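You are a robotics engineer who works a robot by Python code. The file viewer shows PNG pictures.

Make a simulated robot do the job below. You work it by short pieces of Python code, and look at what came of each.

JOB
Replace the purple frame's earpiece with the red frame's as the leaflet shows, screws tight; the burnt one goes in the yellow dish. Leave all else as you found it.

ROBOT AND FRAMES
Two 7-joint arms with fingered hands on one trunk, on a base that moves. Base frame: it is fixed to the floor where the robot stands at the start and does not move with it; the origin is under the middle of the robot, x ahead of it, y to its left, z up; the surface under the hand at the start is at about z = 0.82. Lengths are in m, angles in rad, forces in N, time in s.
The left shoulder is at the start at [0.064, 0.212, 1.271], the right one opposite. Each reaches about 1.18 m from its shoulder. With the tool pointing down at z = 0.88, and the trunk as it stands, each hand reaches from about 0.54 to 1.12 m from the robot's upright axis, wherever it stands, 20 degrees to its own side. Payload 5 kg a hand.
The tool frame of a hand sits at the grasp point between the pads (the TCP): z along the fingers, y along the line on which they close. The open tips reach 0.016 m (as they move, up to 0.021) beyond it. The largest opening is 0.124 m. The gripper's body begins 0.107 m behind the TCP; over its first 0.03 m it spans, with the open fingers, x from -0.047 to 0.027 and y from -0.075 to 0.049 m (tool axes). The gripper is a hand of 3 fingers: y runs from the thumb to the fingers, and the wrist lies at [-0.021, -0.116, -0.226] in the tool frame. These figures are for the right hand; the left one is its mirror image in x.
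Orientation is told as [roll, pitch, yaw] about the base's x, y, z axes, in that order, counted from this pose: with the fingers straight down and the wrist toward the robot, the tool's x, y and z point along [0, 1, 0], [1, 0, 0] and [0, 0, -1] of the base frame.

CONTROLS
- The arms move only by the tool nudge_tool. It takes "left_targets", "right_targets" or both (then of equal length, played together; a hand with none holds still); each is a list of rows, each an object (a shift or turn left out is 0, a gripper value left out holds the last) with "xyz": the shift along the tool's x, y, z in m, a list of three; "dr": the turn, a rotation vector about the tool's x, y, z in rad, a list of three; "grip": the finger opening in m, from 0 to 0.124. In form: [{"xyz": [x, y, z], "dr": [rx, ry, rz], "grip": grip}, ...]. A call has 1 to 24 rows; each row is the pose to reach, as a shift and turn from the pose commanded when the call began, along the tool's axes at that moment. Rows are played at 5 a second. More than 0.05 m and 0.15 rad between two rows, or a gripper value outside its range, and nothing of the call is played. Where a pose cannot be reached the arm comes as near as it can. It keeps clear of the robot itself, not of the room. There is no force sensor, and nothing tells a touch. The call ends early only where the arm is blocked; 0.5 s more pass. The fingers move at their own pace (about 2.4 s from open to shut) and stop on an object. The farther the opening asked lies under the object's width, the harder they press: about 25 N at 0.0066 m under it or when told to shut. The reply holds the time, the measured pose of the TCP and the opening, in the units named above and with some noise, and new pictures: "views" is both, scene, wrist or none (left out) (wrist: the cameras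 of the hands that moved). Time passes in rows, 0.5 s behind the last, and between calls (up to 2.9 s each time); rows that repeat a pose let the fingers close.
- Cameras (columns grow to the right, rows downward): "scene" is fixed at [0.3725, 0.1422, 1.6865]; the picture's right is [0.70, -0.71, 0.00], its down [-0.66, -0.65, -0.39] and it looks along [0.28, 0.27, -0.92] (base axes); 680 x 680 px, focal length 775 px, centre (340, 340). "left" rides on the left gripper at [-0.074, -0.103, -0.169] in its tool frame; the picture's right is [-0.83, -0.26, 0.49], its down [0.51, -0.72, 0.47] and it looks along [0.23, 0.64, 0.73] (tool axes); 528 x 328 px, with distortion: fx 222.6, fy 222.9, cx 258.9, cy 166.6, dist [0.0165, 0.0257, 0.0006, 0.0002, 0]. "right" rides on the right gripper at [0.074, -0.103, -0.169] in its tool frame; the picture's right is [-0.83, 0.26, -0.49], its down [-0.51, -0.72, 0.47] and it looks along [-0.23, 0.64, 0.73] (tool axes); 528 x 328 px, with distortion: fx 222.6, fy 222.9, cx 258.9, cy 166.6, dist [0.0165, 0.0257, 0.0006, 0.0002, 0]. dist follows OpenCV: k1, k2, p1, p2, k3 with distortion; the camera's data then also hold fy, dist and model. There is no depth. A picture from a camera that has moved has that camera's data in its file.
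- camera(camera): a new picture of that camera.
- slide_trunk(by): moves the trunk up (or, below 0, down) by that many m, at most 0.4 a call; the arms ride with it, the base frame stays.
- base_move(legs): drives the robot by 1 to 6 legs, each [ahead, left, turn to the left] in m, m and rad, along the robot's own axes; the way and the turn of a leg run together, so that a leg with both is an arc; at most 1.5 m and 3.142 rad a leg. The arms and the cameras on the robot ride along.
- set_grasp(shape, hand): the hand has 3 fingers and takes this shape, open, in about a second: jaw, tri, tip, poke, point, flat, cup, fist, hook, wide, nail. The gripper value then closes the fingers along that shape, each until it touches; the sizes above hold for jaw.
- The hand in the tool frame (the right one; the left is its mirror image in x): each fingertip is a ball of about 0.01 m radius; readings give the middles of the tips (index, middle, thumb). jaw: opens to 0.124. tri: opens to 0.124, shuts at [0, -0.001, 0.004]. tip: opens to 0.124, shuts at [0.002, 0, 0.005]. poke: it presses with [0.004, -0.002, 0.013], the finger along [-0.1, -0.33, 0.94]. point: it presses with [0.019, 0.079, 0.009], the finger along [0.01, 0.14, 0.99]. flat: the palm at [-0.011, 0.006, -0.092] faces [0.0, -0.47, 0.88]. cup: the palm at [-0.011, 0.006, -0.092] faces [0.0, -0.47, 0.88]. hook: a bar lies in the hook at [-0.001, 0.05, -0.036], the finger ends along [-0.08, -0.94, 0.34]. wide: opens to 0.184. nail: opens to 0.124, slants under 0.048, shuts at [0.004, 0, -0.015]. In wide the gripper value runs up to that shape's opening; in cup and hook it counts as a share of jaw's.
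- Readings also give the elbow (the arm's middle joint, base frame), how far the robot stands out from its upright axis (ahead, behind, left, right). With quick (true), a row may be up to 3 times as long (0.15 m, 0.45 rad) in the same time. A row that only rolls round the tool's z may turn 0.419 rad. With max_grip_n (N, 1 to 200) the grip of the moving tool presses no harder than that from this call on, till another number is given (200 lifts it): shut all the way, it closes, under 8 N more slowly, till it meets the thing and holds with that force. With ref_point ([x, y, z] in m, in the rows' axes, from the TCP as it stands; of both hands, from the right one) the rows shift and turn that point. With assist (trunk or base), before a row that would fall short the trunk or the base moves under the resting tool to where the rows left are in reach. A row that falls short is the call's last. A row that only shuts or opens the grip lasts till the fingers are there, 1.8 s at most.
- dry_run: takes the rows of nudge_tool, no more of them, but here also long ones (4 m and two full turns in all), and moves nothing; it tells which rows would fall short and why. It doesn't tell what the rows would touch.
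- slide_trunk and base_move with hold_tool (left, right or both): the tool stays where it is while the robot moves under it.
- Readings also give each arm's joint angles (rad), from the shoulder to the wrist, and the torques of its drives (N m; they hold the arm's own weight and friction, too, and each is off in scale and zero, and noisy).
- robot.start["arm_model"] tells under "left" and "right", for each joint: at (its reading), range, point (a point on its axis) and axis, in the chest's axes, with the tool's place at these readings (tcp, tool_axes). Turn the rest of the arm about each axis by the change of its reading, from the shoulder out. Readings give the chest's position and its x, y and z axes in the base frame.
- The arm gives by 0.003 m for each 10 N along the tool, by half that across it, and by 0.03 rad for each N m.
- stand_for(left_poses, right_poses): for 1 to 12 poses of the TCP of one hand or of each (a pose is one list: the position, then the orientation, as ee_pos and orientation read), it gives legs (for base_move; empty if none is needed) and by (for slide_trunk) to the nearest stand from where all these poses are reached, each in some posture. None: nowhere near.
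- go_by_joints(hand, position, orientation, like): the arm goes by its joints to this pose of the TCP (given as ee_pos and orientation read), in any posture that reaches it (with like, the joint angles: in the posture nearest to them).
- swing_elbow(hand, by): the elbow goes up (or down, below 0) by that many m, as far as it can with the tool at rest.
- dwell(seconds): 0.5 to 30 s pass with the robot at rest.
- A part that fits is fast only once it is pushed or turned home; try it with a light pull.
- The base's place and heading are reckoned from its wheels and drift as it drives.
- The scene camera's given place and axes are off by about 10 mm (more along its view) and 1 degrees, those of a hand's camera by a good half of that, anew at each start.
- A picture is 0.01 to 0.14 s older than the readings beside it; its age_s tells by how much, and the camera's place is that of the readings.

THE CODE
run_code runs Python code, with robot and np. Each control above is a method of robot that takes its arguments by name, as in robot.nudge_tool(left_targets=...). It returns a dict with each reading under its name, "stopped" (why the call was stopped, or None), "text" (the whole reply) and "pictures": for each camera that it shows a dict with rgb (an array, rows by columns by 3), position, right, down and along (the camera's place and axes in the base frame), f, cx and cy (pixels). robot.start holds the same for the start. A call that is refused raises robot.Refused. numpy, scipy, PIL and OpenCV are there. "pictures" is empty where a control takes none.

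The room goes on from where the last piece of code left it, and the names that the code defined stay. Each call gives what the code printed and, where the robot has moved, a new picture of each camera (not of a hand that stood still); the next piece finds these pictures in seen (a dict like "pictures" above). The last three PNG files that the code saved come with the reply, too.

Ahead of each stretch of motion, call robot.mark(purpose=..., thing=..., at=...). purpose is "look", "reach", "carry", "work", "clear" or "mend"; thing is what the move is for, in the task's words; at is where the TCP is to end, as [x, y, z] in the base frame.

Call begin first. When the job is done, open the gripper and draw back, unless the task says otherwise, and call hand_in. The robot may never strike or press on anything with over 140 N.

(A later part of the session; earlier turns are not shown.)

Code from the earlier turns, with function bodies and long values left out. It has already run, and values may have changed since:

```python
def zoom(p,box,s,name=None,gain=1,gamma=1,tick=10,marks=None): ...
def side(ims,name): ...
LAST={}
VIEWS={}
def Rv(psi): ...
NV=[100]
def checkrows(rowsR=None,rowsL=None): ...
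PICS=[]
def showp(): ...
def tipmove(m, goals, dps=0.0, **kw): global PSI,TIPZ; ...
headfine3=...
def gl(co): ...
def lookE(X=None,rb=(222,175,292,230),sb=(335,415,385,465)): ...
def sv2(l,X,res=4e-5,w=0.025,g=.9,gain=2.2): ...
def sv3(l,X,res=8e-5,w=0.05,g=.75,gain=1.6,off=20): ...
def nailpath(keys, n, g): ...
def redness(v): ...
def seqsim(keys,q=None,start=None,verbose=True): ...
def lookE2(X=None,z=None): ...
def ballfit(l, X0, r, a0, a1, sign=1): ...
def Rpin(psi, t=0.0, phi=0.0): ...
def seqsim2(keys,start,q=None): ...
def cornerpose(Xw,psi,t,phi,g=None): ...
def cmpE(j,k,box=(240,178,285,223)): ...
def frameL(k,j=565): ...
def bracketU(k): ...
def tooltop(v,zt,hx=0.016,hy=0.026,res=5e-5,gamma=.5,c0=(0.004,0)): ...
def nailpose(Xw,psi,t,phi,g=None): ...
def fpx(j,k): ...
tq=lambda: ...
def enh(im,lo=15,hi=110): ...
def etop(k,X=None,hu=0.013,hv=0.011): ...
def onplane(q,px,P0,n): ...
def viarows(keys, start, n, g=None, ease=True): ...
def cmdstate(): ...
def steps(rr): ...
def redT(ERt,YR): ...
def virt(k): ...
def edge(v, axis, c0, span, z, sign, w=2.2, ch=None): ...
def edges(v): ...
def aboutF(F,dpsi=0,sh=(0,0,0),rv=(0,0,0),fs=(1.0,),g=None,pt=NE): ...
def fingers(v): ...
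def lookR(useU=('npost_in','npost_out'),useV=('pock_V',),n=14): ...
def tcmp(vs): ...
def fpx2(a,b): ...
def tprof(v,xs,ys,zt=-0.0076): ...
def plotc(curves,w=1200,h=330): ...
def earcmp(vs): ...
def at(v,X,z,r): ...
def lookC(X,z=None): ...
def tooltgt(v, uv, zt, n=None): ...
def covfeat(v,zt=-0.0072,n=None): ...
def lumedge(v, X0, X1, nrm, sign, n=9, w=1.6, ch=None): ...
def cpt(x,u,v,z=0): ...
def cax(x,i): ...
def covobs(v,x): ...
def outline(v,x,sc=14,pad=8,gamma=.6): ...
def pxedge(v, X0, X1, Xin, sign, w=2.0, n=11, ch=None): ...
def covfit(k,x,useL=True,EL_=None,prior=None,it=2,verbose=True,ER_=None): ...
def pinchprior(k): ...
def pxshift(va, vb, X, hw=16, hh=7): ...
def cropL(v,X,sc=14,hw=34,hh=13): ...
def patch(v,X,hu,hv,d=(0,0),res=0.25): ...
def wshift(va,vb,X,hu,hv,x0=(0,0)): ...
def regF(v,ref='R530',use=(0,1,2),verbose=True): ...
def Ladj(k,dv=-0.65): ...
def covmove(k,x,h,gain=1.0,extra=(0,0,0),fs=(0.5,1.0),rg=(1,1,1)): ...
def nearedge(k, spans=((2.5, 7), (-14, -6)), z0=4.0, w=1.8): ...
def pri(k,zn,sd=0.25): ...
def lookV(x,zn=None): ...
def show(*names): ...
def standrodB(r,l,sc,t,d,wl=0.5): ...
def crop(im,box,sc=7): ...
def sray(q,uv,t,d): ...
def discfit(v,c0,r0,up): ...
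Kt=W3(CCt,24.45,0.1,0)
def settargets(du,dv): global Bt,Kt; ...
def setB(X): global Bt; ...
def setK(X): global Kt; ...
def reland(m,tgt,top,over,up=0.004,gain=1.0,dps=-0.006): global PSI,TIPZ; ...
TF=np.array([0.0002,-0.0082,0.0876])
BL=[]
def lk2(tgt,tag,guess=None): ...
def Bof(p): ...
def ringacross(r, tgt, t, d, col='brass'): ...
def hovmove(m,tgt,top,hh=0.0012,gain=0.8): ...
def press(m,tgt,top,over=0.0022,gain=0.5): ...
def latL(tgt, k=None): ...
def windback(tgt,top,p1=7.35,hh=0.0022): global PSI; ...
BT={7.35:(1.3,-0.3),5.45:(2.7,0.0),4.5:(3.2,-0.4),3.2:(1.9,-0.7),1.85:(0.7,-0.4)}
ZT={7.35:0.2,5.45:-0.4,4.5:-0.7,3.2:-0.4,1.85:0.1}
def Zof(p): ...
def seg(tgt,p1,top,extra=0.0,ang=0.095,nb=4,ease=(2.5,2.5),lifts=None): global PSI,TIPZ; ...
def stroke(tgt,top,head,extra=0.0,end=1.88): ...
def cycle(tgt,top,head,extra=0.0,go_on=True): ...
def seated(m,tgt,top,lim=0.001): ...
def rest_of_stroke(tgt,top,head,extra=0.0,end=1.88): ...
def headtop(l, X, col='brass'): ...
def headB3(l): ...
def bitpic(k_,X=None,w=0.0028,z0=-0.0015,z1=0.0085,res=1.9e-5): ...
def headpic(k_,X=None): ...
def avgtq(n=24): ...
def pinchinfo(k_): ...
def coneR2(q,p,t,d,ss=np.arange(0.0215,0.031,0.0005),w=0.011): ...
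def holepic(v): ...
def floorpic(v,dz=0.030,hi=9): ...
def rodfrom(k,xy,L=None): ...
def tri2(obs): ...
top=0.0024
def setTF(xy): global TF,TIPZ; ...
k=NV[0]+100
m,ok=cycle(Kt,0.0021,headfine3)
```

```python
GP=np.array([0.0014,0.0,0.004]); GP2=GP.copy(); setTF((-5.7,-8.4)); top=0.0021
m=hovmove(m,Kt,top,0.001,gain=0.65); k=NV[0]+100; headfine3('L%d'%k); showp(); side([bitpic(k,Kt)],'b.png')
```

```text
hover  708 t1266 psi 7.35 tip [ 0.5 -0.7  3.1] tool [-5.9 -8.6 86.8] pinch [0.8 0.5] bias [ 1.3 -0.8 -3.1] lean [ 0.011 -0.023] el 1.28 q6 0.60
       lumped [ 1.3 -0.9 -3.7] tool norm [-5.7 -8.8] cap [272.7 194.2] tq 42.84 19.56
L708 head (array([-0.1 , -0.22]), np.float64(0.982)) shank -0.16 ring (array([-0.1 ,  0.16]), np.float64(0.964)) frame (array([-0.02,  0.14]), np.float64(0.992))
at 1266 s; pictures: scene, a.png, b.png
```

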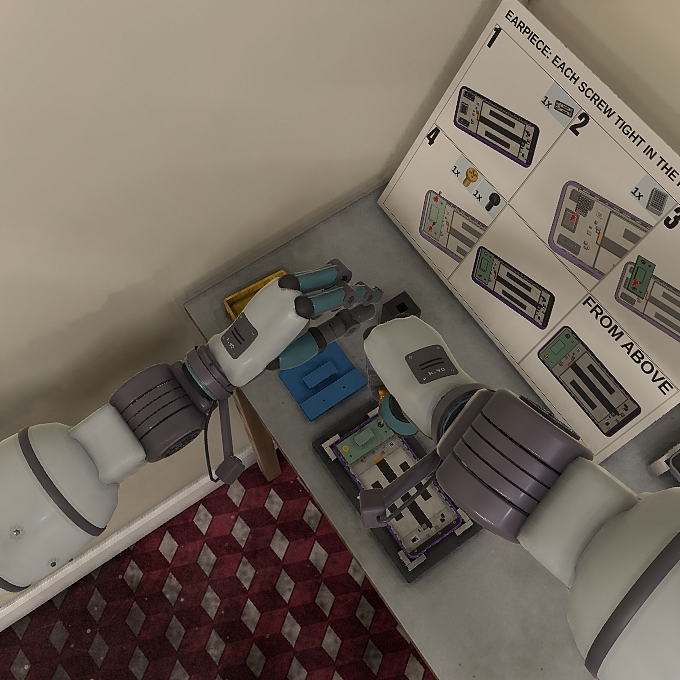

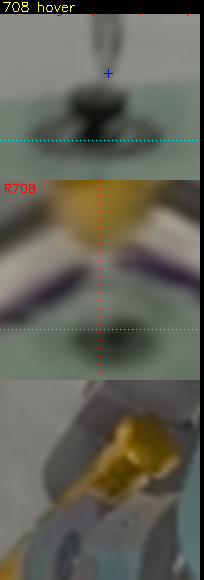

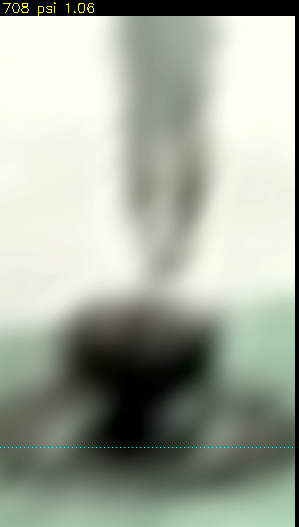

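```python
TZ=0.087; setTF((-5.8,-8.6))
def aimpress(m,top,go=True):
    for it in range(3):
        if np.linalg.norm((m[0]-Kt)[:2])<0.00065: break
        m=hovmove(m,Kt,top,0.0009,gain=0.7)
    else: print('NO AIM'); return m,False
    m=press(m,Kt,top,over=0.0028,gain=0.3); headfine3('L%d'%(NV[0]+100))
    if not seated(m,Kt,top-0.0001,0.0009): print('POOR SEAT'); return m,False
    if not go: return m,True
    return stroke(Kt,top-0.0001,headfine3)
m,ok=aimpress(m,top); print(ok,LAST['right_fingertips'],pinchinfo(NV[0]+100)); showp()
```

```text
hover  709 t1267 psi 7.35 tip [ 0.3 -1.   2.8] tool [-6.4 -8.  88.6] pinch [0.5 1.1] bias [ 0.6 -1.9 -1.6] lean [ 0.014 -0.023] el 1.28 q6 0.61
       lumped [ 1.5 -1.5 -3.1] tool norm [-5.9 -8.6] cap [272.7 194.3] tq 41.32 20.42
hover  710 t1267 psi 7.35 tip [-0.   0.2  3.7] tool [-5.8 -8.7 86.8] pinch [ 1.  -0.1] bias [ 1.4 -0.9 -2.4] lean [ 0.016 -0.02 ] el 1.28 q6 0.61
       lumped [ 1.4 -1.  -2.3] tool norm [-5.9 -8.7] cap [272.8 194.2] tq 42.5 20.17
press  711 t1268 psi 7.35 tip [-0.2 -0.2  2.3] tool [-6.  -8.6 87.1] pinch [0.7 0.5] bias [ 1.  -1.2  0.8] lean [ 0.011 -0.023] el 1.28 q6 0.60
       lumped [ 1.2 -1.3  0.7] tool norm [-6.  -8.7] cap [273.1 194. ] tq 40.15 18.02
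L711 head (array([-0.04, -0.27]), np.float64(0.951)) shank -0.09 ring (array([-0.08,  0.17]), np.float64(0.963)) frame (array([0.02, 0.15]), np.float64(0.995))
turn   712 t1273 psi 5.45 tip [0.1 0.6 2.3] tool [-5.1 -9.  86.1] pinch [ 1.5 -0.7] bias [ 2.4 -0.2 -0.2] lean [0.001 0.006] el 1.20 q6 2.01
       lumped [2.6 0.5 0.7] tool norm [-5.4 -8.6] cap [274.1 192.9] tq 37.48 14.93
L712 head (array([-0.15, -0.53]), np.float64(0.961)) shank -0.03 ring (array([-0.17,  0.13]), np.float64(0.938)) frame (array([-0.02,  0.1 ]), np.float64(0.989))
lat    713 psi 3.62 right 0.93 cap [272.8 193.2] tq 40.59 10.28
L713 head (array([-0.08, -0.8 ]), np.float64(0.928)) shank -0.02 ring (array([-0.06,  0.06]), np.float64(0.97)) frame (array([-0.  , -0.03]), np.float64(0.993))
turn   714 t1282 psi 1.88 tip [-1.1  0.4  2.2] tool [-5.7 -7.4 85.6] pinch [1.3 0.1] bias [-0.1 -1.1 -1.3] lean [-0.009  0.013] el 1.21 q6 0.91
       lumped [-0.4 -0.1  0.3] tool norm [-6.2 -6.8] cap [273.4 193.3] tq 44.51 17.27
L714 head (array([-0.11, -0.66]), np.float64(0.944)) shank -0.06 ring (array([-0.08,  0.11]), np.float64(0.964)) frame (array([-0.02,  0.05]), np.float64(0.992))
True [[0.0032, 0.0086, 0.0049], [-0.0119, -0.0031, -0.0704], [0.001, -0.0116, 0.0027]] (np.float64(2.061566528007024), 2.1, array([273.3943, 193.3025,   6.8826]))
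at 1282 s; pictures: scene, right, a.png
```

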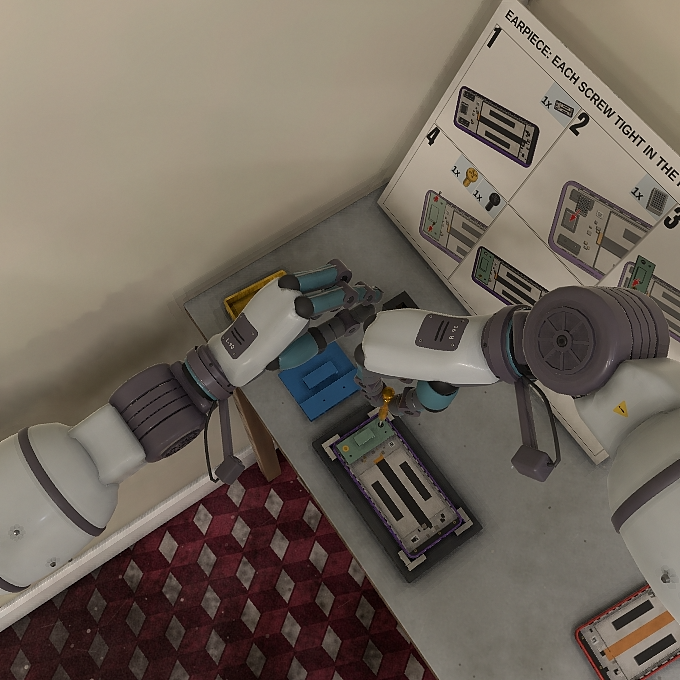

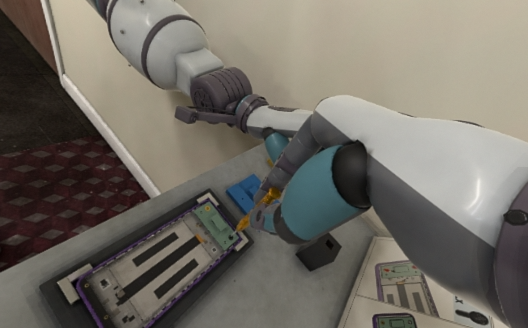

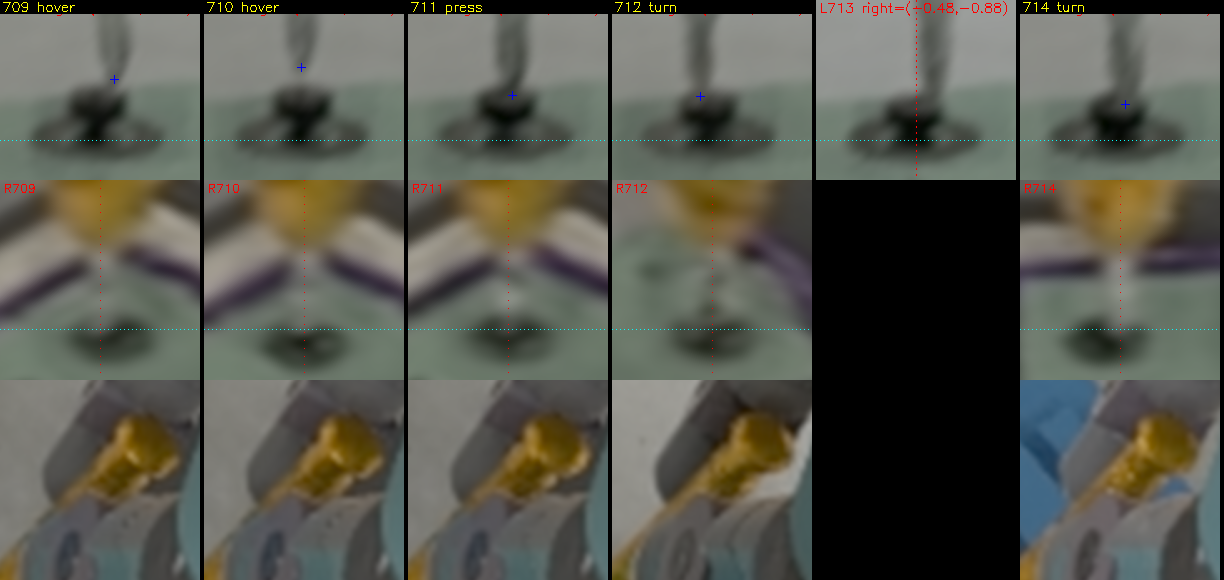

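```python
setTF((-6.4,-8.6)); top=0.00185
m=windback(Kt,top,hh=0.0018); k=NV[0]+100; headfine3('L%d'%k); print(pinchinfo(k),LAST['right_fingertips']); showp(); side([bitpic(k,Kt)],'b.png')
```

```text
back   715 t1287 psi 7.35 tip [0.5 0.4 3.1] tool [-6.8 -7.9 87.7] pinch [1.  0.5] bias [ 1.2 -1.3 -2.5] lean [-0.004  0.006] el 1.31 q6 0.50
       lumped [ 1.8 -0.8 -3.2] tool norm [-6.5 -8.2] cap [271.8 194.6] tq 43.71 20.73
L715 head (array([-0.09, -0.53]), np.float64(0.969)) shank 0.07 ring (array([-0.15,  0.22]), np.float64(0.942)) frame (array([-0.02,  0.16]), np.float64(0.992))
(np.float64(2.0887712715639606), 2.0, array([271.8393, 194.6043,   7.5517])) [[0.003, 0.0081, 0.006], [-0.0119, -0.0031, -0.0704], [0.001, -0.0116, 0.0027]]
at 1287 s; pictures: scene, right, a.png, b.png
```

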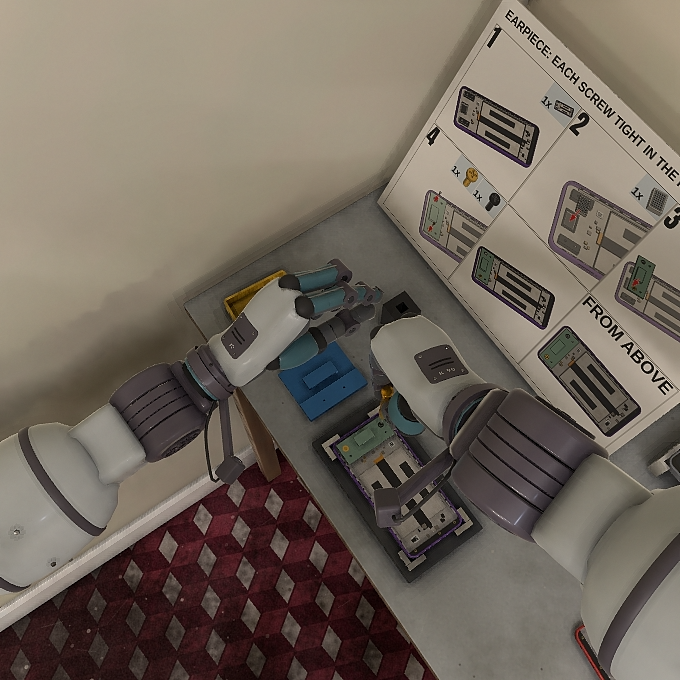

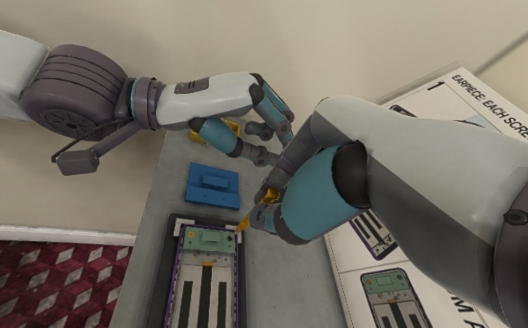

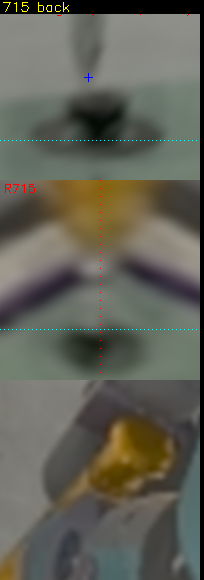

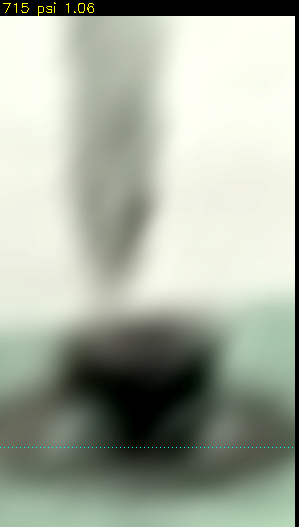

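```python
setTF((-6.6,-8.2)); m=press(m,Kt,top,over=0.0028,gain=0.7); k=NV[0]+100; headfine3('L%d'%k); pics=[bitpic(k,Kt)]
if seated(m,Kt,top-0.0001,0.0008):
    m,ok=stroke(Kt,top-0.0001,headfine3); print(ok); pics+=[bitpic(j,Kt) for j in range(k+1,NV[0]+101)]
print(LAST['right_fingertips'],pinchinfo(NV[0]+100)); showp(); side(pics,'b.png')
```

```text
press  716 t1288 psi 7.35 tip [ 0.3 -0.7  2.1] tool [-7.4 -8.3 87.3] pinch [1.  0.5] bias [ 0.9 -1.5  0.2] lean [ 0.004 -0.002] el 1.31 q6 0.50
       lumped [ 1.6 -1.9 -0.1] tool norm [-7.3 -8.4] cap [271.8 194.2] tq 40.24 17.14
L716 head (array([-0.07, -0.62]), np.float64(0.955)) shank 0.03 ring (array([-0.07,  0.22]), np.float64(0.956)) frame (array([-0.01,  0.15]), np.float64(0.989))
turn   717 t1293 psi 5.45 tip [-0.4  0.3  1.9] tool [-7.3 -8.7 87. ] pinch [ 1.6 -0.9] bias [2.9 0.3 0.7] lean [-0.006 -0.006] el 1.20 q6 2.02
       lumped [2.1 0.2 0.5] tool norm [-7.3 -8.7] cap [273.1 193. ] tq 36.58 16.42
L717 head (array([-0.13, -0.86]), np.float64(0.955)) shank 0.03 ring (array([-0.15,  0.11]), np.float64(0.96)) frame (array([-0.08,  0.09]), np.float64(0.992))
lat    718 psi 3.62 right -0.12 cap [272.2 194.1] tq 40.56 10.56
L718 head (array([-0.08, -1.06]), np.float64(0.946)) shank 0.1 ring (array([-0.13,  0.07]), np.float64(0.96)) frame (array([0.04, 0.1 ]), np.float64(0.994))
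turn   719 t1302 psi 1.88 tip [ 0.2 -0.1  1.8] tool [-8.6 -6.9 85.9] pinch [1.2 0. ] bias [-0.7 -2.3 -0.8] lean [0.01  0.018] el 1.21 q6 0.94
       lumped [ 0.9 -0.5  0.2] tool norm [-8.9 -6.5] cap [272.4 193.2] tq 43.04 17.71
L719 head (array([-0.07, -1.05]), np.float64(0.943)) shank 0.0 ring (array([-0.07,  0.13]), np.float64(0.964)) frame (array([-0.02,  0.05]), np.float64(0.991))
True
[[0.0035, 0.0097, 0.0063], [-0.0119, -0.0031, -0.0704], [-0.0001, -0.0119, 0.003]] (np.float64(2.03343039698401), 1.7000000000000002, array([272.3644, 193.246 ,   6.8107]))
at 1302 s; pictures: scene, right, a.png, b.png
```

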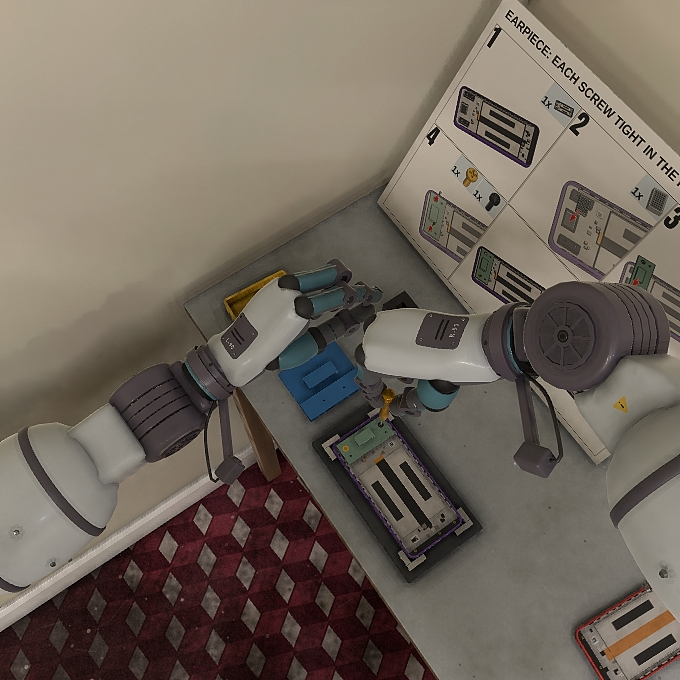

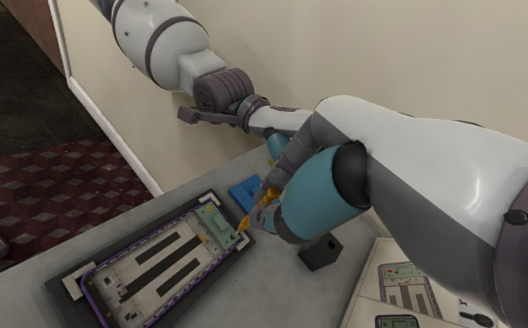

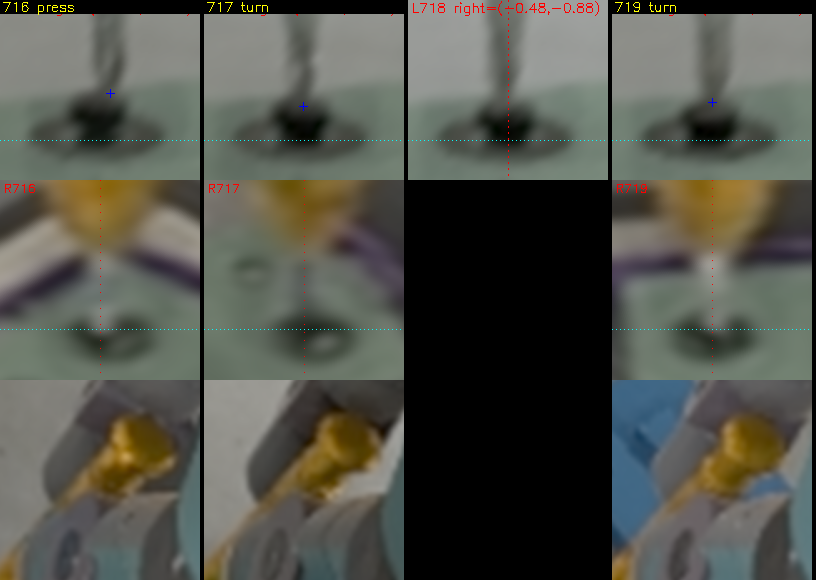

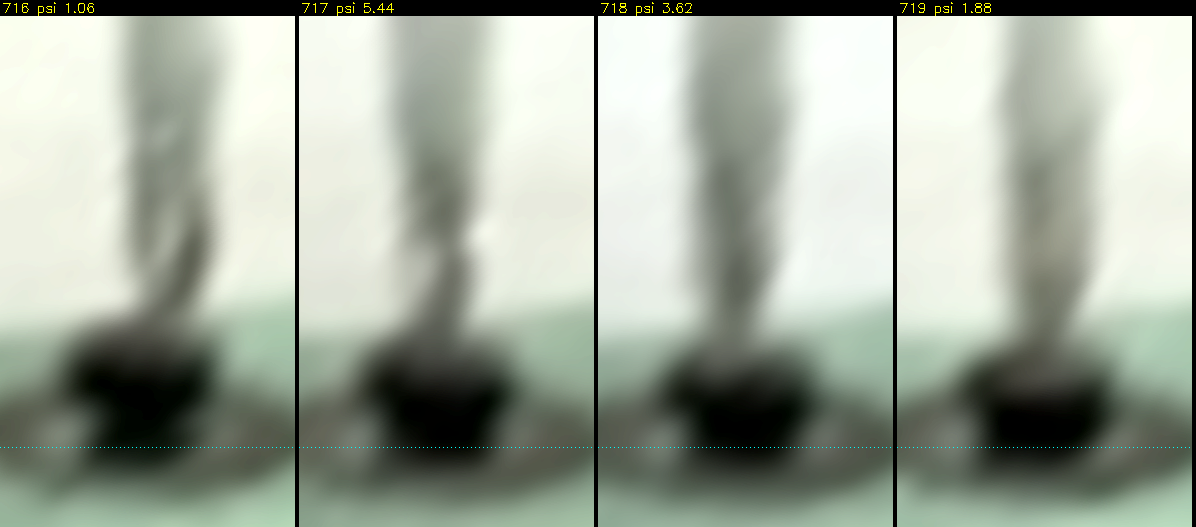

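```python
GP=np.array([0.0016,0.0,0.004]); setTF((-9.0,-8.1)); top=0.00155
rows=[(Kt+[0,0,0.005]-Rv(p)@TF,Rv(p),None) for p in np.linspace(1.88,7.41,19)]; c=checkrows(rows,None)
m=windback(Kt,top,hh=0.0018); k=NV[0]+100; headfine3('L%d'%k); print(pinchinfo(k),LAST['right_fingertips'],LAST['stopped']); showp(); side([bitpic(k,Kt)],'b.png')
```

```text
hands 0.026 room R [0.047 0.275 0.107] L [0.048 0.586 0.033] err 0.033 0.000 end R [ 2.46  0.   -2.41  1.73 -2.41  0.02 -1.59  1.45] L [0.25 0.59 0.01 1.88 0.4  0.19 0.42 0.87]
back   720 t1307 psi 7.35 tip [-2.6 -0.7  3.3] tool [ -8.  -10.2  86.9] pinch [1.3 0.2] bias [ 0.6 -0.5 -2.6] lean [-0.028 -0.014] el 1.32 q6 0.44
       lumped [-1.3 -1.9 -2.6] tool norm [ -8.  -10.2] cap [271.1 194.2] tq 44.22 18.24
L720 head (array([-0.11, -0.86]), np.float64(0.975)) shank 0.03 ring (array([0.06, 0.21]), np.float64(0.959)) frame (array([-0.01,  0.14]), np.float64(0.993))
(np.float64(2.02272442447808), 2.3, array([271.0861, 194.1728,   7.7425])) [[0.0035, 0.0097, 0.0063], [-0.0119, -0.0031, -0.0704], [0.0011, -0.0123, 0.0029]] None
at 1307 s; pictures: scene, right, a.png, b.png
```

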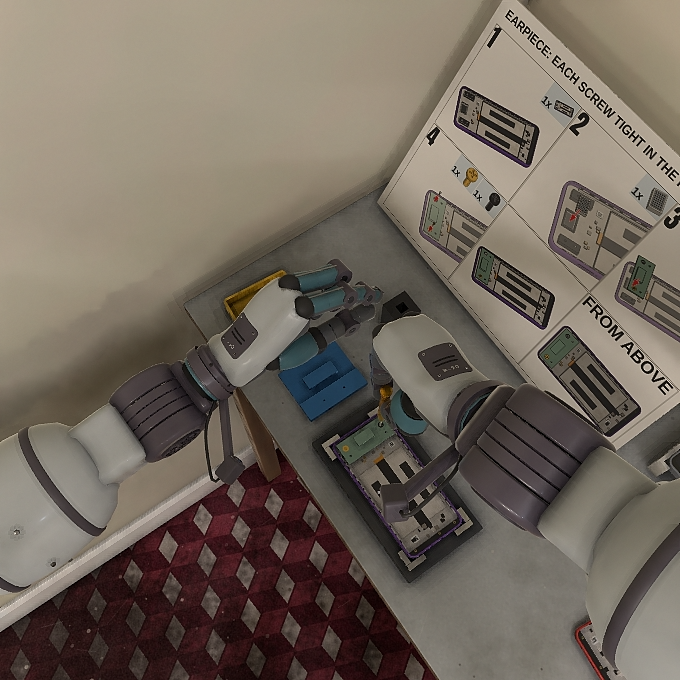

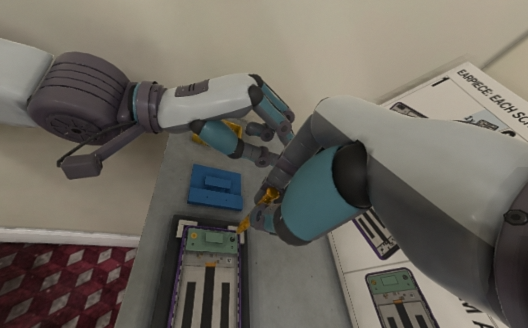

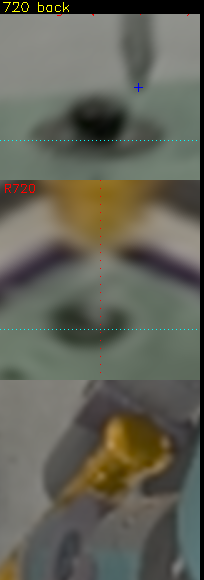

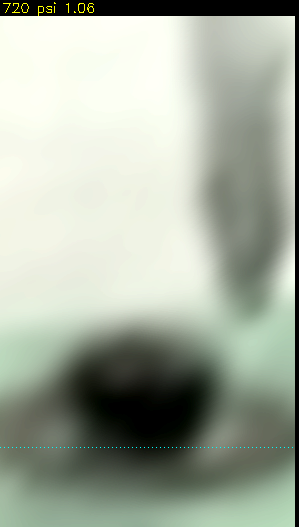

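```python
setTF((-8.1,-10.0)); m=hovmove(m,Kt,top,0.0015,gain=0.8); k=NV[0]+100; headfine3('L%d'%k); showp(); side([bitpic(k,Kt)],'b.png'); print(LAST['right_joint angles'])
```

```text
hover  721 t1307 psi 7.35 tip [ 0.2 -0.8  3.1] tool [-8.5 -9.8 88. ] pinch [1.2 0.6] bias [ 0.7 -1.5 -1.4] lean [-0.025 -0.014] el 1.32 q6 0.44
       lumped [ 1.1 -1.3 -2.4] tool norm [ -8.1 -10.1] cap [271.1 194. ] tq 43.82 19.19
L721 head (array([-0.13, -0.91]), np.float64(0.962)) shank -0.02 ring (array([-0.02,  0.2 ]), np.float64(0.957)) frame (array([0.03, 0.17]), np.float64(0.989))
[2.161, 0.234, -2.018, 1.742, -1.88, 0.438, -2.407]
at 1307 s; pictures: scene, a.png, b.png
```

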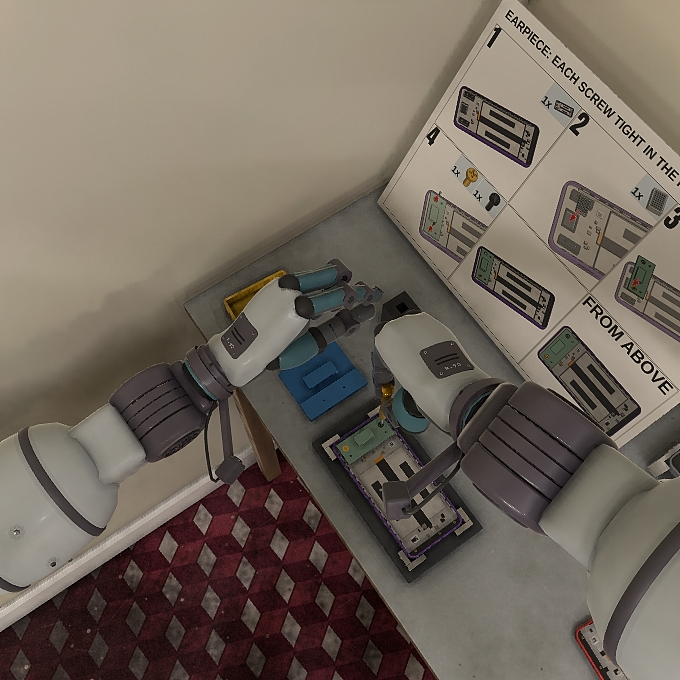

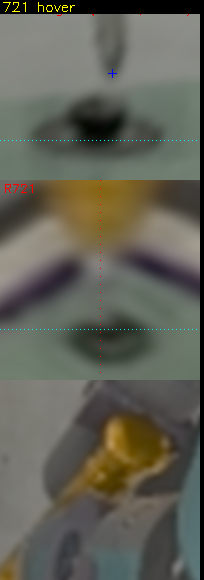

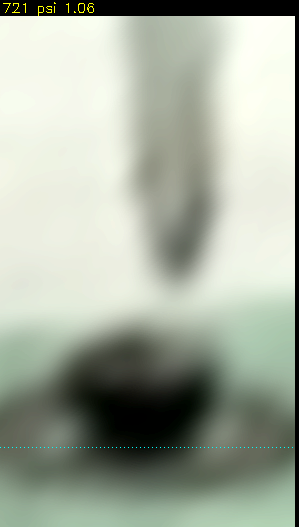

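```python
t=m[0]; e=np.array([0,0.0008,0]); h=t[2]-Kt[2]-top
tipmove(m,[t+e+[0,0,-0.0003],t+e+[0,0,-max(0,h-0.0003)],t+e+[0,0,-h-0.0013],t+e+[0,0,-h-0.0028]]); m=lk2(Kt,'press',Kt+[0,0,top]); k=NV[0]+100; headfine3('L%d'%k); pics=[bitpic(k,Kt)]
if seated(m,Kt,top-0.0001,0.0008):
    seg(Kt,5.45,top-0.0001); m=lk2(Kt,'turn',Kt+[0,0,top]); k=NV[0]+100; headfine3('L%d'%k); pics.append(bitpic(k,Kt))
print(LAST['right_fingertips'],pinchinfo(NV[0]+100)); showp(); side(pics,'b.png')
```

```text
press  722 t1309 psi 7.35 tip [ 0.5 -0.7  1.6] tool [ -9.1 -10.7  87.9] pinch [0.5 1.1] bias [ 0.9 -1.1  1.5] lean [-0.032 -0.028] el 1.32 q6 0.44
       lumped [ 1.4 -2.   0.4] tool norm [ -8.8 -11. ] cap [272.3 193.1] tq 39.12 15.81
L722 head (array([-0.08, -1.06]), np.float64(0.951)) shank 0.01 ring (array([-0.11,  0.18]), np.float64(0.957)) frame (array([-0.01,  0.13]), np.float64(0.991))
turn   723 t1314 psi 5.45 tip [0.9 0.2 1.4] tool [ -7.  -10.5  87. ] pinch [ 1.7 -0.4] bias [ 2.9 -1.   0.4] lean [0.004 0.013] el 1.20 q6 2.01
       lumped [3.4 0.1 0.4] tool norm [ -6.9 -10.5] cap [273.  192.3] tq 35.47 15.9
L723 head (array([-0.08, -1.41]), np.float64(0.941)) shank 0.05 ring (array([-0.19,  0.06]), np.float64(0.928)) frame (array([-0. ,  0.1]), np.float64(0.988))
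[[0.0035, 0.0097, 0.0063], [-0.0119, -0.0031, -0.0704], [0.0004, -0.0124, 0.0027]] (np.float64(2.2052926758155573), 1.9500000000000002, array([272.9586, 192.2674,   6.818 ]))
at 1314 s; pictures: scene, right, a.png, b.png
```

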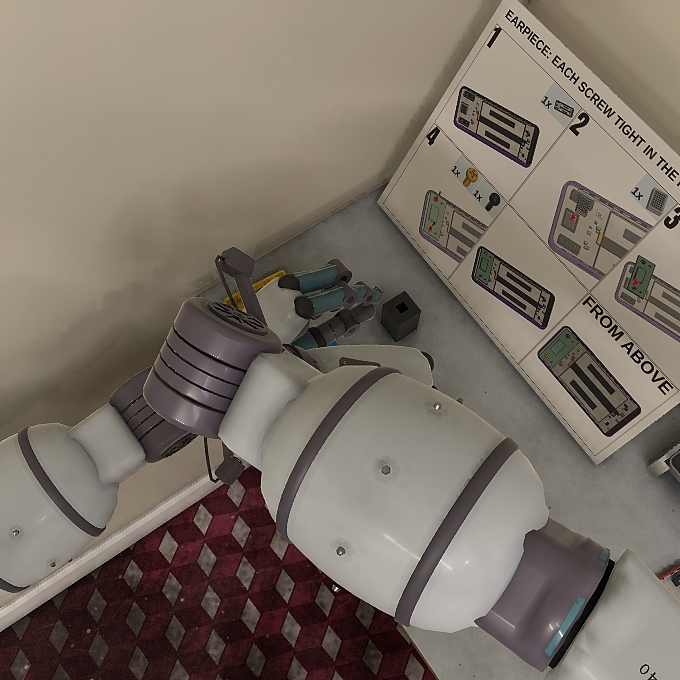

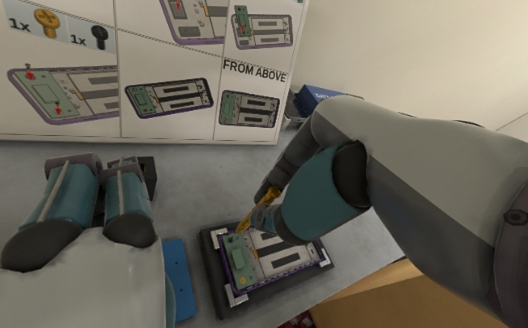

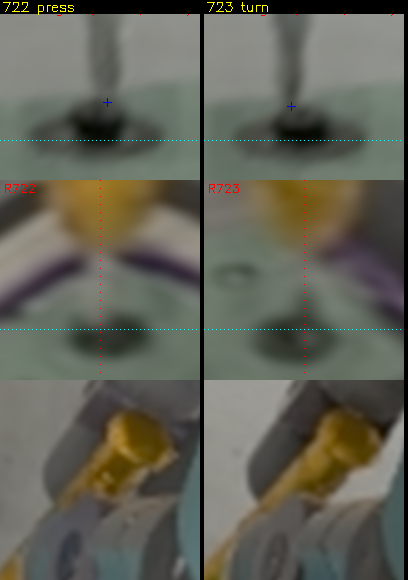

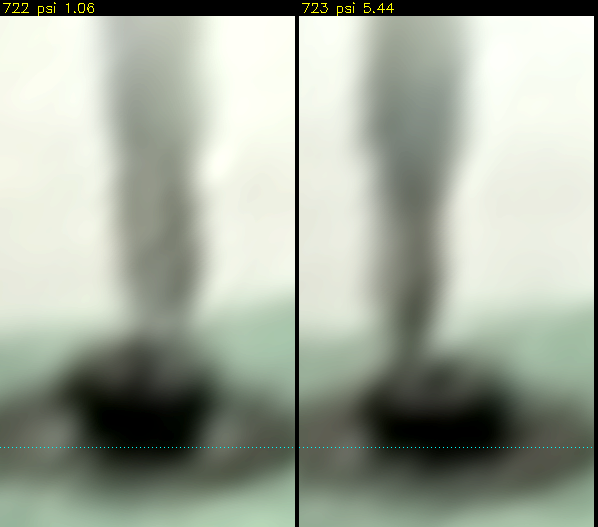

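```python
setTF((-7.4,-10.2)); top=0.0013
seg(Kt,4.5,top); m=lk2(Kt,'turn',Kt+[0,0,top]); k=NV[0]+100; headfine3('L%d'%k); pics=[bitpic(k-1,Kt),bitpic(k,Kt)]
print(LAST['right_fingertips'],pinchinfo(NV[0]+100)); showp(); side(pics,'b.png')
```

```text
turn   724 t1316 psi 4.50 tip [ 0.8 -0.8  1.6] tool [ -7.4 -10.7  87.3] pinch [ 1.7 -0.2] bias [ 3.9 -1.7  1.4] lean [0.    0.005] el 1.27 q6 2.02
       lumped [ 4.  -1.2  1. ] tool norm [ -7.3 -10.9] cap [272.7 192.1] tq 38.49 12.78
L724 head (array([-0.06, -1.23]), np.float64(0.929)) shank -0.01 ring (array([-0.13,  0.14]), np.float64(0.964)) frame (array([0.02, 0.1 ]), np.float64(0.992))
[[0.0035, 0.0097, 0.0063], [-0.0119, -0.0031, -0.0704], [0.0004, -0.0124, 0.0027]] (np.float64(2.2215524262052475), 1.9500000000000002, array([272.7111, 192.062 ,   6.8789]))
at 1316 s; pictures: scene, right, a.png, b.png
```

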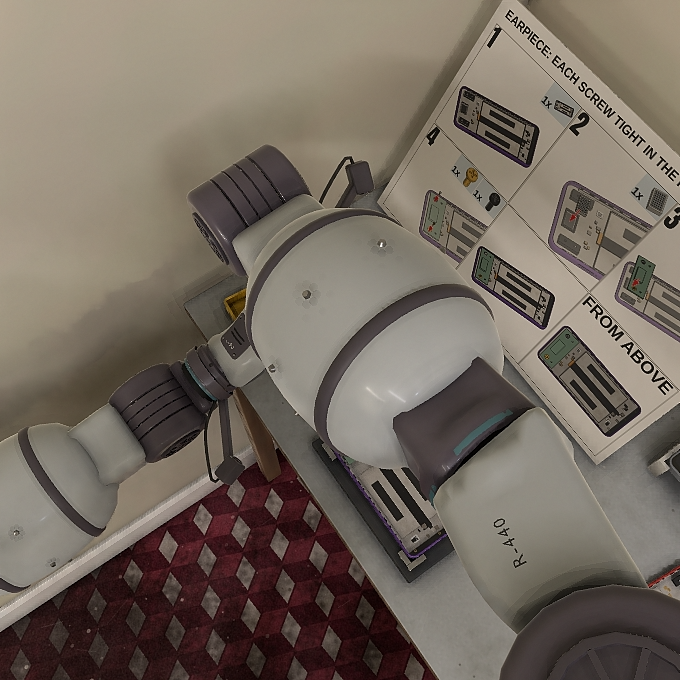

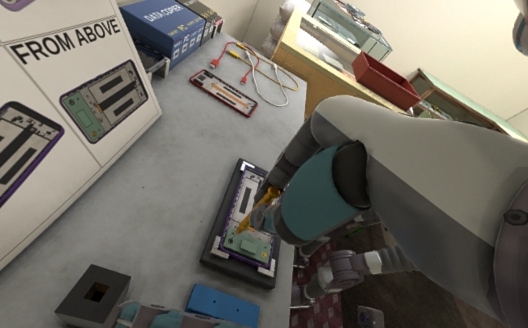

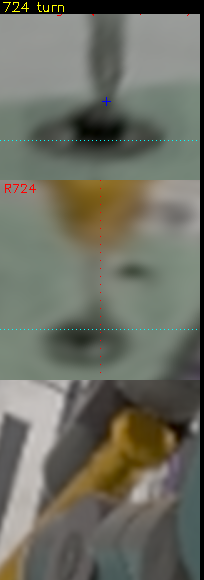

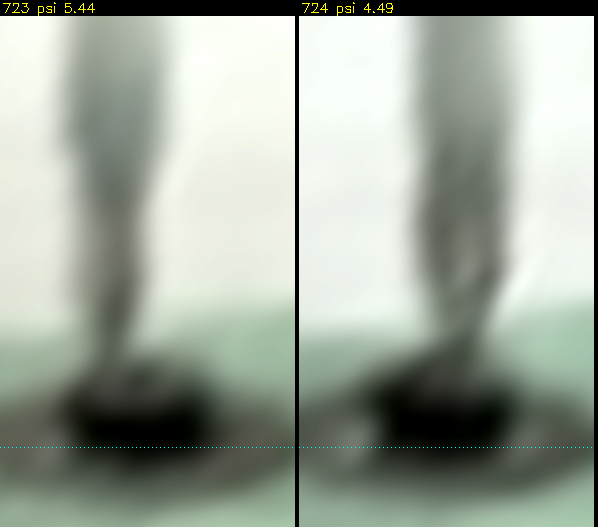

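```python
m=hovmove(m,Kt,top,0.0010,gain=0.7); k=NV[0]+100; headfine3('L%d'%k); pics=[bitpic(k,Kt)]
if np.linalg.norm((m[0]-Kt)[:2])<0.0006:
    m=press(m,Kt,top,over=0.003,gain=0.4); k=NV[0]+100; headfine3('L%d'%k); pics.append(bitpic(k,Kt))
showp(); side(pics,'b.png')
```

```text
hover  725 t1317 psi 4.50 tip [-1.  -2.1  1.8] tool [-8.6 -9.6 87.5] pinch [ 1.4 -0.7] bias [ 4.  -2.6 -2.5] lean [-0.014 -0.011] el 1.28 q6 2.01
       lumped [ 2.8 -3.1 -2.9] tool norm [-8.4 -9.7] cap [272.7 192.7] tq 40.45 14.24
L725 head (array([-0.03, -1.15]), np.float64(0.956)) shank 0.09 ring (array([0.08, 0.14]), np.float64(0.969)) frame (array([0.05, 0.06]), np.float64(0.994))
at 1317 s; pictures: scene, a.png, b.png
```

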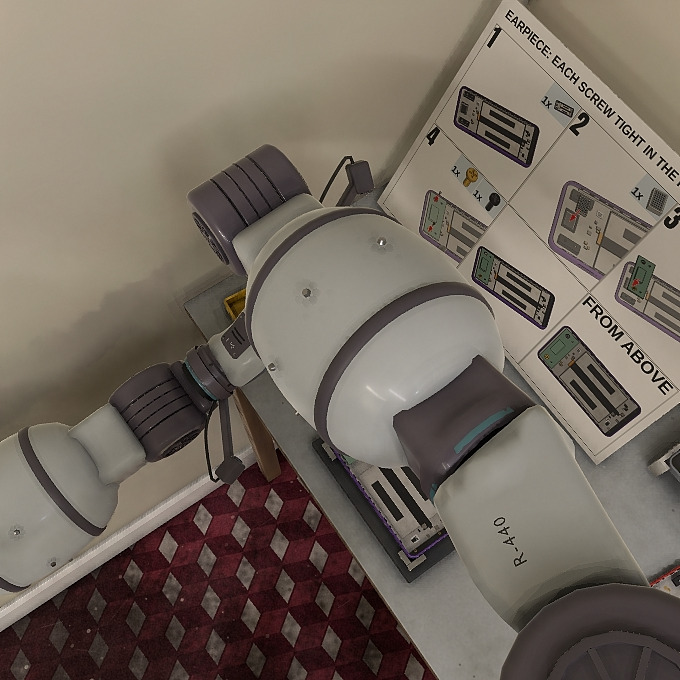

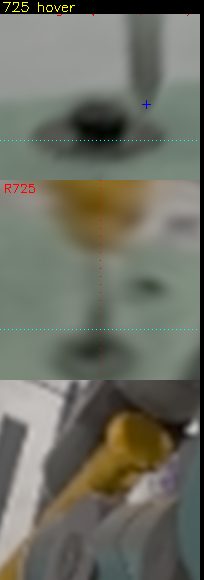

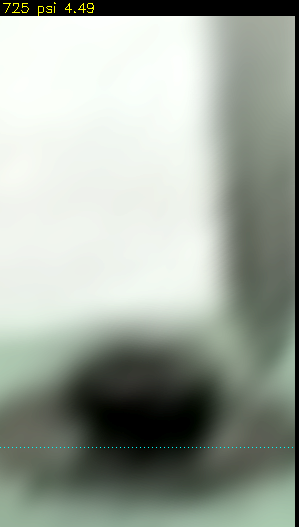

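```python
setTF((-8.2,-9.9))
m=hovmove(m,Kt,top,0.0011,gain=0.85); k=NV[0]+100; headfine3('L%d'%k); pics=[bitpic(k,Kt)]
if np.linalg.norm((m[0]-Kt)[:2])<0.0005:
    m=press(m,Kt,top,over=0.003,gain=0.4); k=NV[0]+100; headfine3('L%d'%k); pics.append(bitpic(k,Kt))
showp(); side(pics,'b.png')
```

```text
hover  726 t1318 psi 4.50 tip [0.4 0.7 3.6] tool [-8.5 -9.5 88.1] pinch [ 1.3 -0.2] bias [ 4.4 -1.5 -0.6] lean [-0.01  -0.007] el 1.27 q6 2.01
       lumped [ 4.2 -2.  -1.7] tool norm [-8.1 -9.9] cap [272.6 192.7] tq 41.48 13.1
L726 head (array([-0.08, -1.05]), np.float64(0.951)) shank 0.15 ring (array([-0.14,  0.16]), np.float64(0.959)) frame (array([-0.01,  0.09]), np.float64(0.989))
at 1318 s; pictures: scene, a.png, b.png
```

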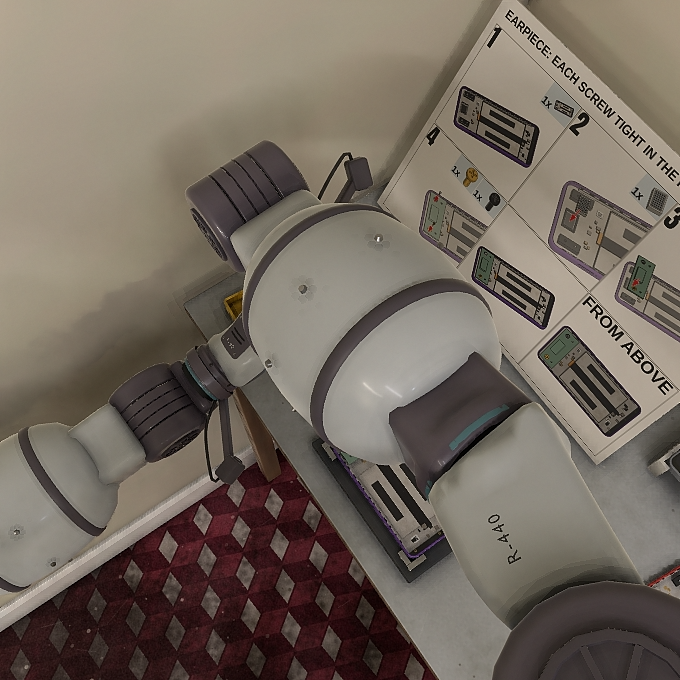

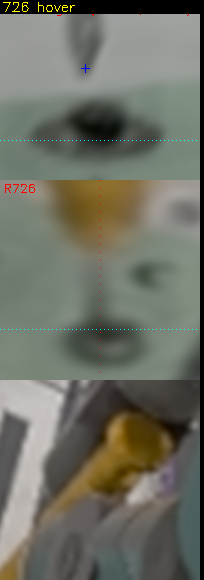

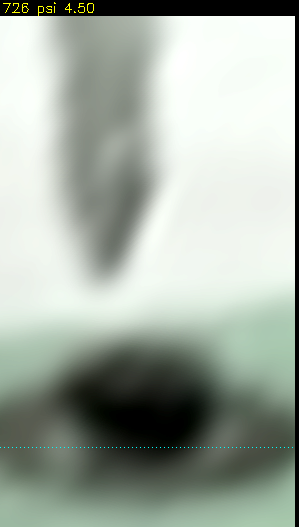

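```python
m=hovmove(m,Kt,top,0.0009,gain=0.35); k=NV[0]+100; headfine3('L%d'%k); pics=[bitpic(k,Kt)]
if np.linalg.norm((m[0]-Kt)[:2])<0.0006:
    m=press(m,Kt,top,over=0.003,gain=0.4); k=NV[0]+100; headfine3('L%d'%k); pics.append(bitpic(k,Kt))
showp(); side(pics,'b.png')
```

```text
hover  727 t1319 psi 4.50 tip [0.2 0.6 2.5] tool [-8.3 -9.6 87.7] pinch [ 1.4 -0.3] bias [ 4.3 -1.4 -0.7] lean [-0.012 -0.006] el 1.28 q6 2.01
       lumped [ 4.2 -1.8 -1.4] tool norm [-8.1 -9.9] cap [272.6 192.7] tq 41.57 14.51
L727 head (array([-0.11, -1.02]), np.float64(0.948)) shank 0.17 ring (array([-0.19,  0.15]), np.float64(0.953)) frame (array([-0.02,  0.09]), np.float64(0.988))
at 1319 s; pictures: scene, a.png, b.png
```

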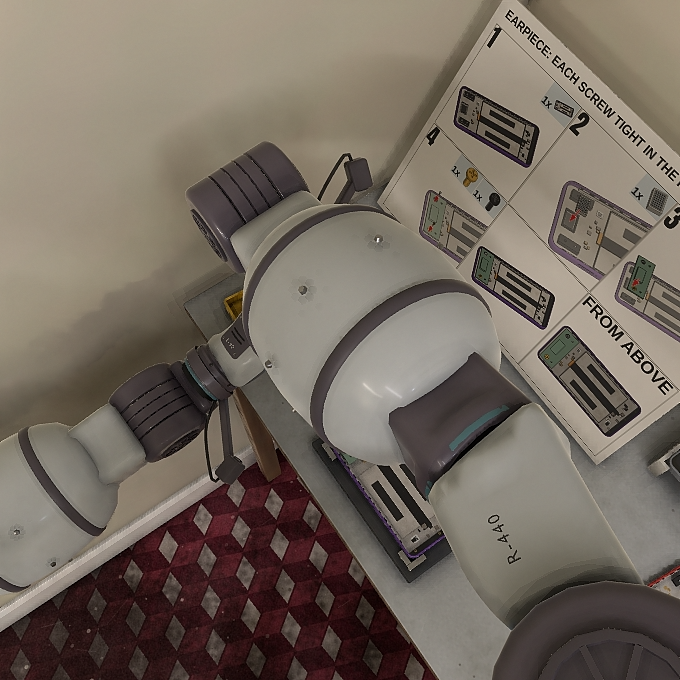

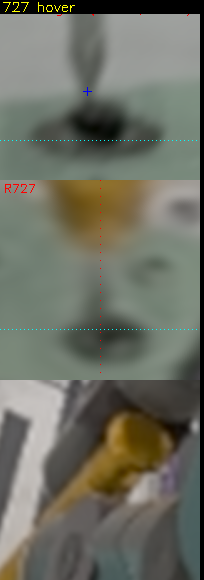

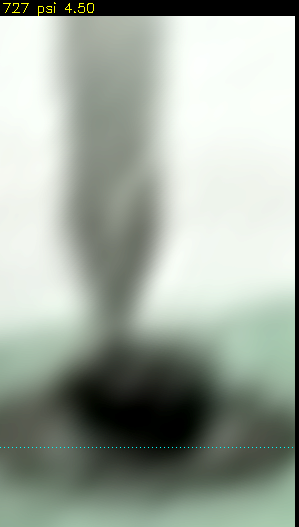

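```python
m=press(m,Kt,top,over=0.0026,gain=0.45); k=NV[0]+100; headfine3('L%d'%k); showp(); side([bitpic(k,Kt),headpic(k,Kt)],'b.png')
```

```text
press  728 t1320 psi 4.50 tip [-0.2  0.9  1.4] tool [-8.8 -9.8 87.2] pinch [ 1.8 -0.4] bias [ 4.3 -1.2  1.5] lean [-0.019 -0.001] el 1.27 q6 2.01
       lumped [ 3.8 -1.2  1.3] tool norm [-8.7 -9.9] cap [271.9 192.4] tq 38.39 11.85
L728 head (array([-0.13, -1.34]), np.float64(0.924)) shank 0.0 ring (array([-0.21,  0.03]), np.float64(0.95)) frame (array([-0.03, -0.02]), np.float64(0.99))
at 1320 s; pictures: scene, a.png, b.png
```

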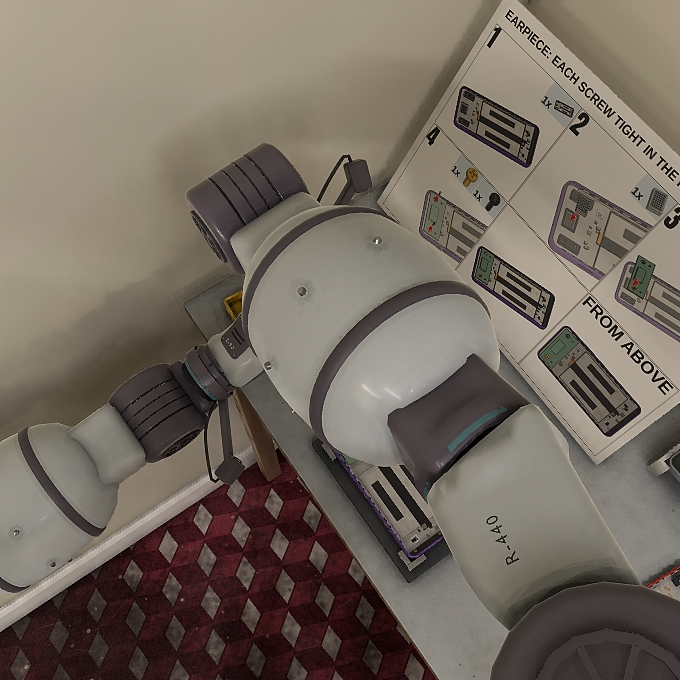

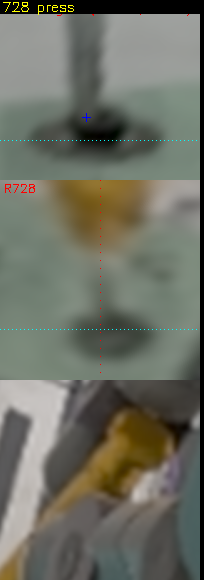

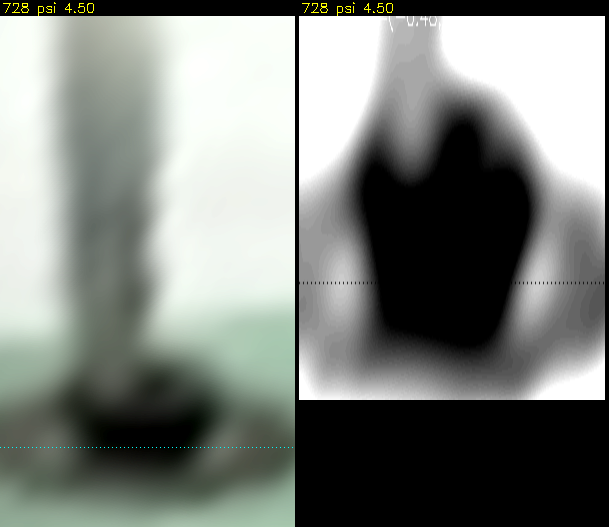

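```python
BT[4.5]=(3.9,-1.4); BT[3.2]=(2.2,-0.9); setTF((-8.5,-9.8)); top=0.0013
seg(Kt,3.62,top,ang=0.08); off,l=latL(Kt); headfine3(l); k=NV[0]+100
print(LAST['right_fingertips'],pinchinfo(k)); PICS.clear(); side([bitpic(k-1,Kt),bitpic(k,Kt),zoom(VIEWS['R%d'%k],(220,175,290,255),6,gamma=.7)],'b.png')
```

```text
lat    729 psi 3.62 right -0.75 cap [271.5 192.9] tq 40.2 10.78
L729 head (array([-0.08, -1.26]), np.float64(0.93)) shank 0.15 ring (array([-0.15,  0.1 ]), np.float64(0.943)) frame (array([0.01, 0.04]), np.float64(0.985))
[[0.0035, 0.0097, 0.0063], [-0.0119, -0.0031, -0.0704], [0.0004, -0.0124, 0.0027]] (np.float64(2.1964257708301744), 1.9500000000000002, array([271.4658, 192.8725,   7.7905]))
at 1323 s; pictures: scene, right, b.png
```

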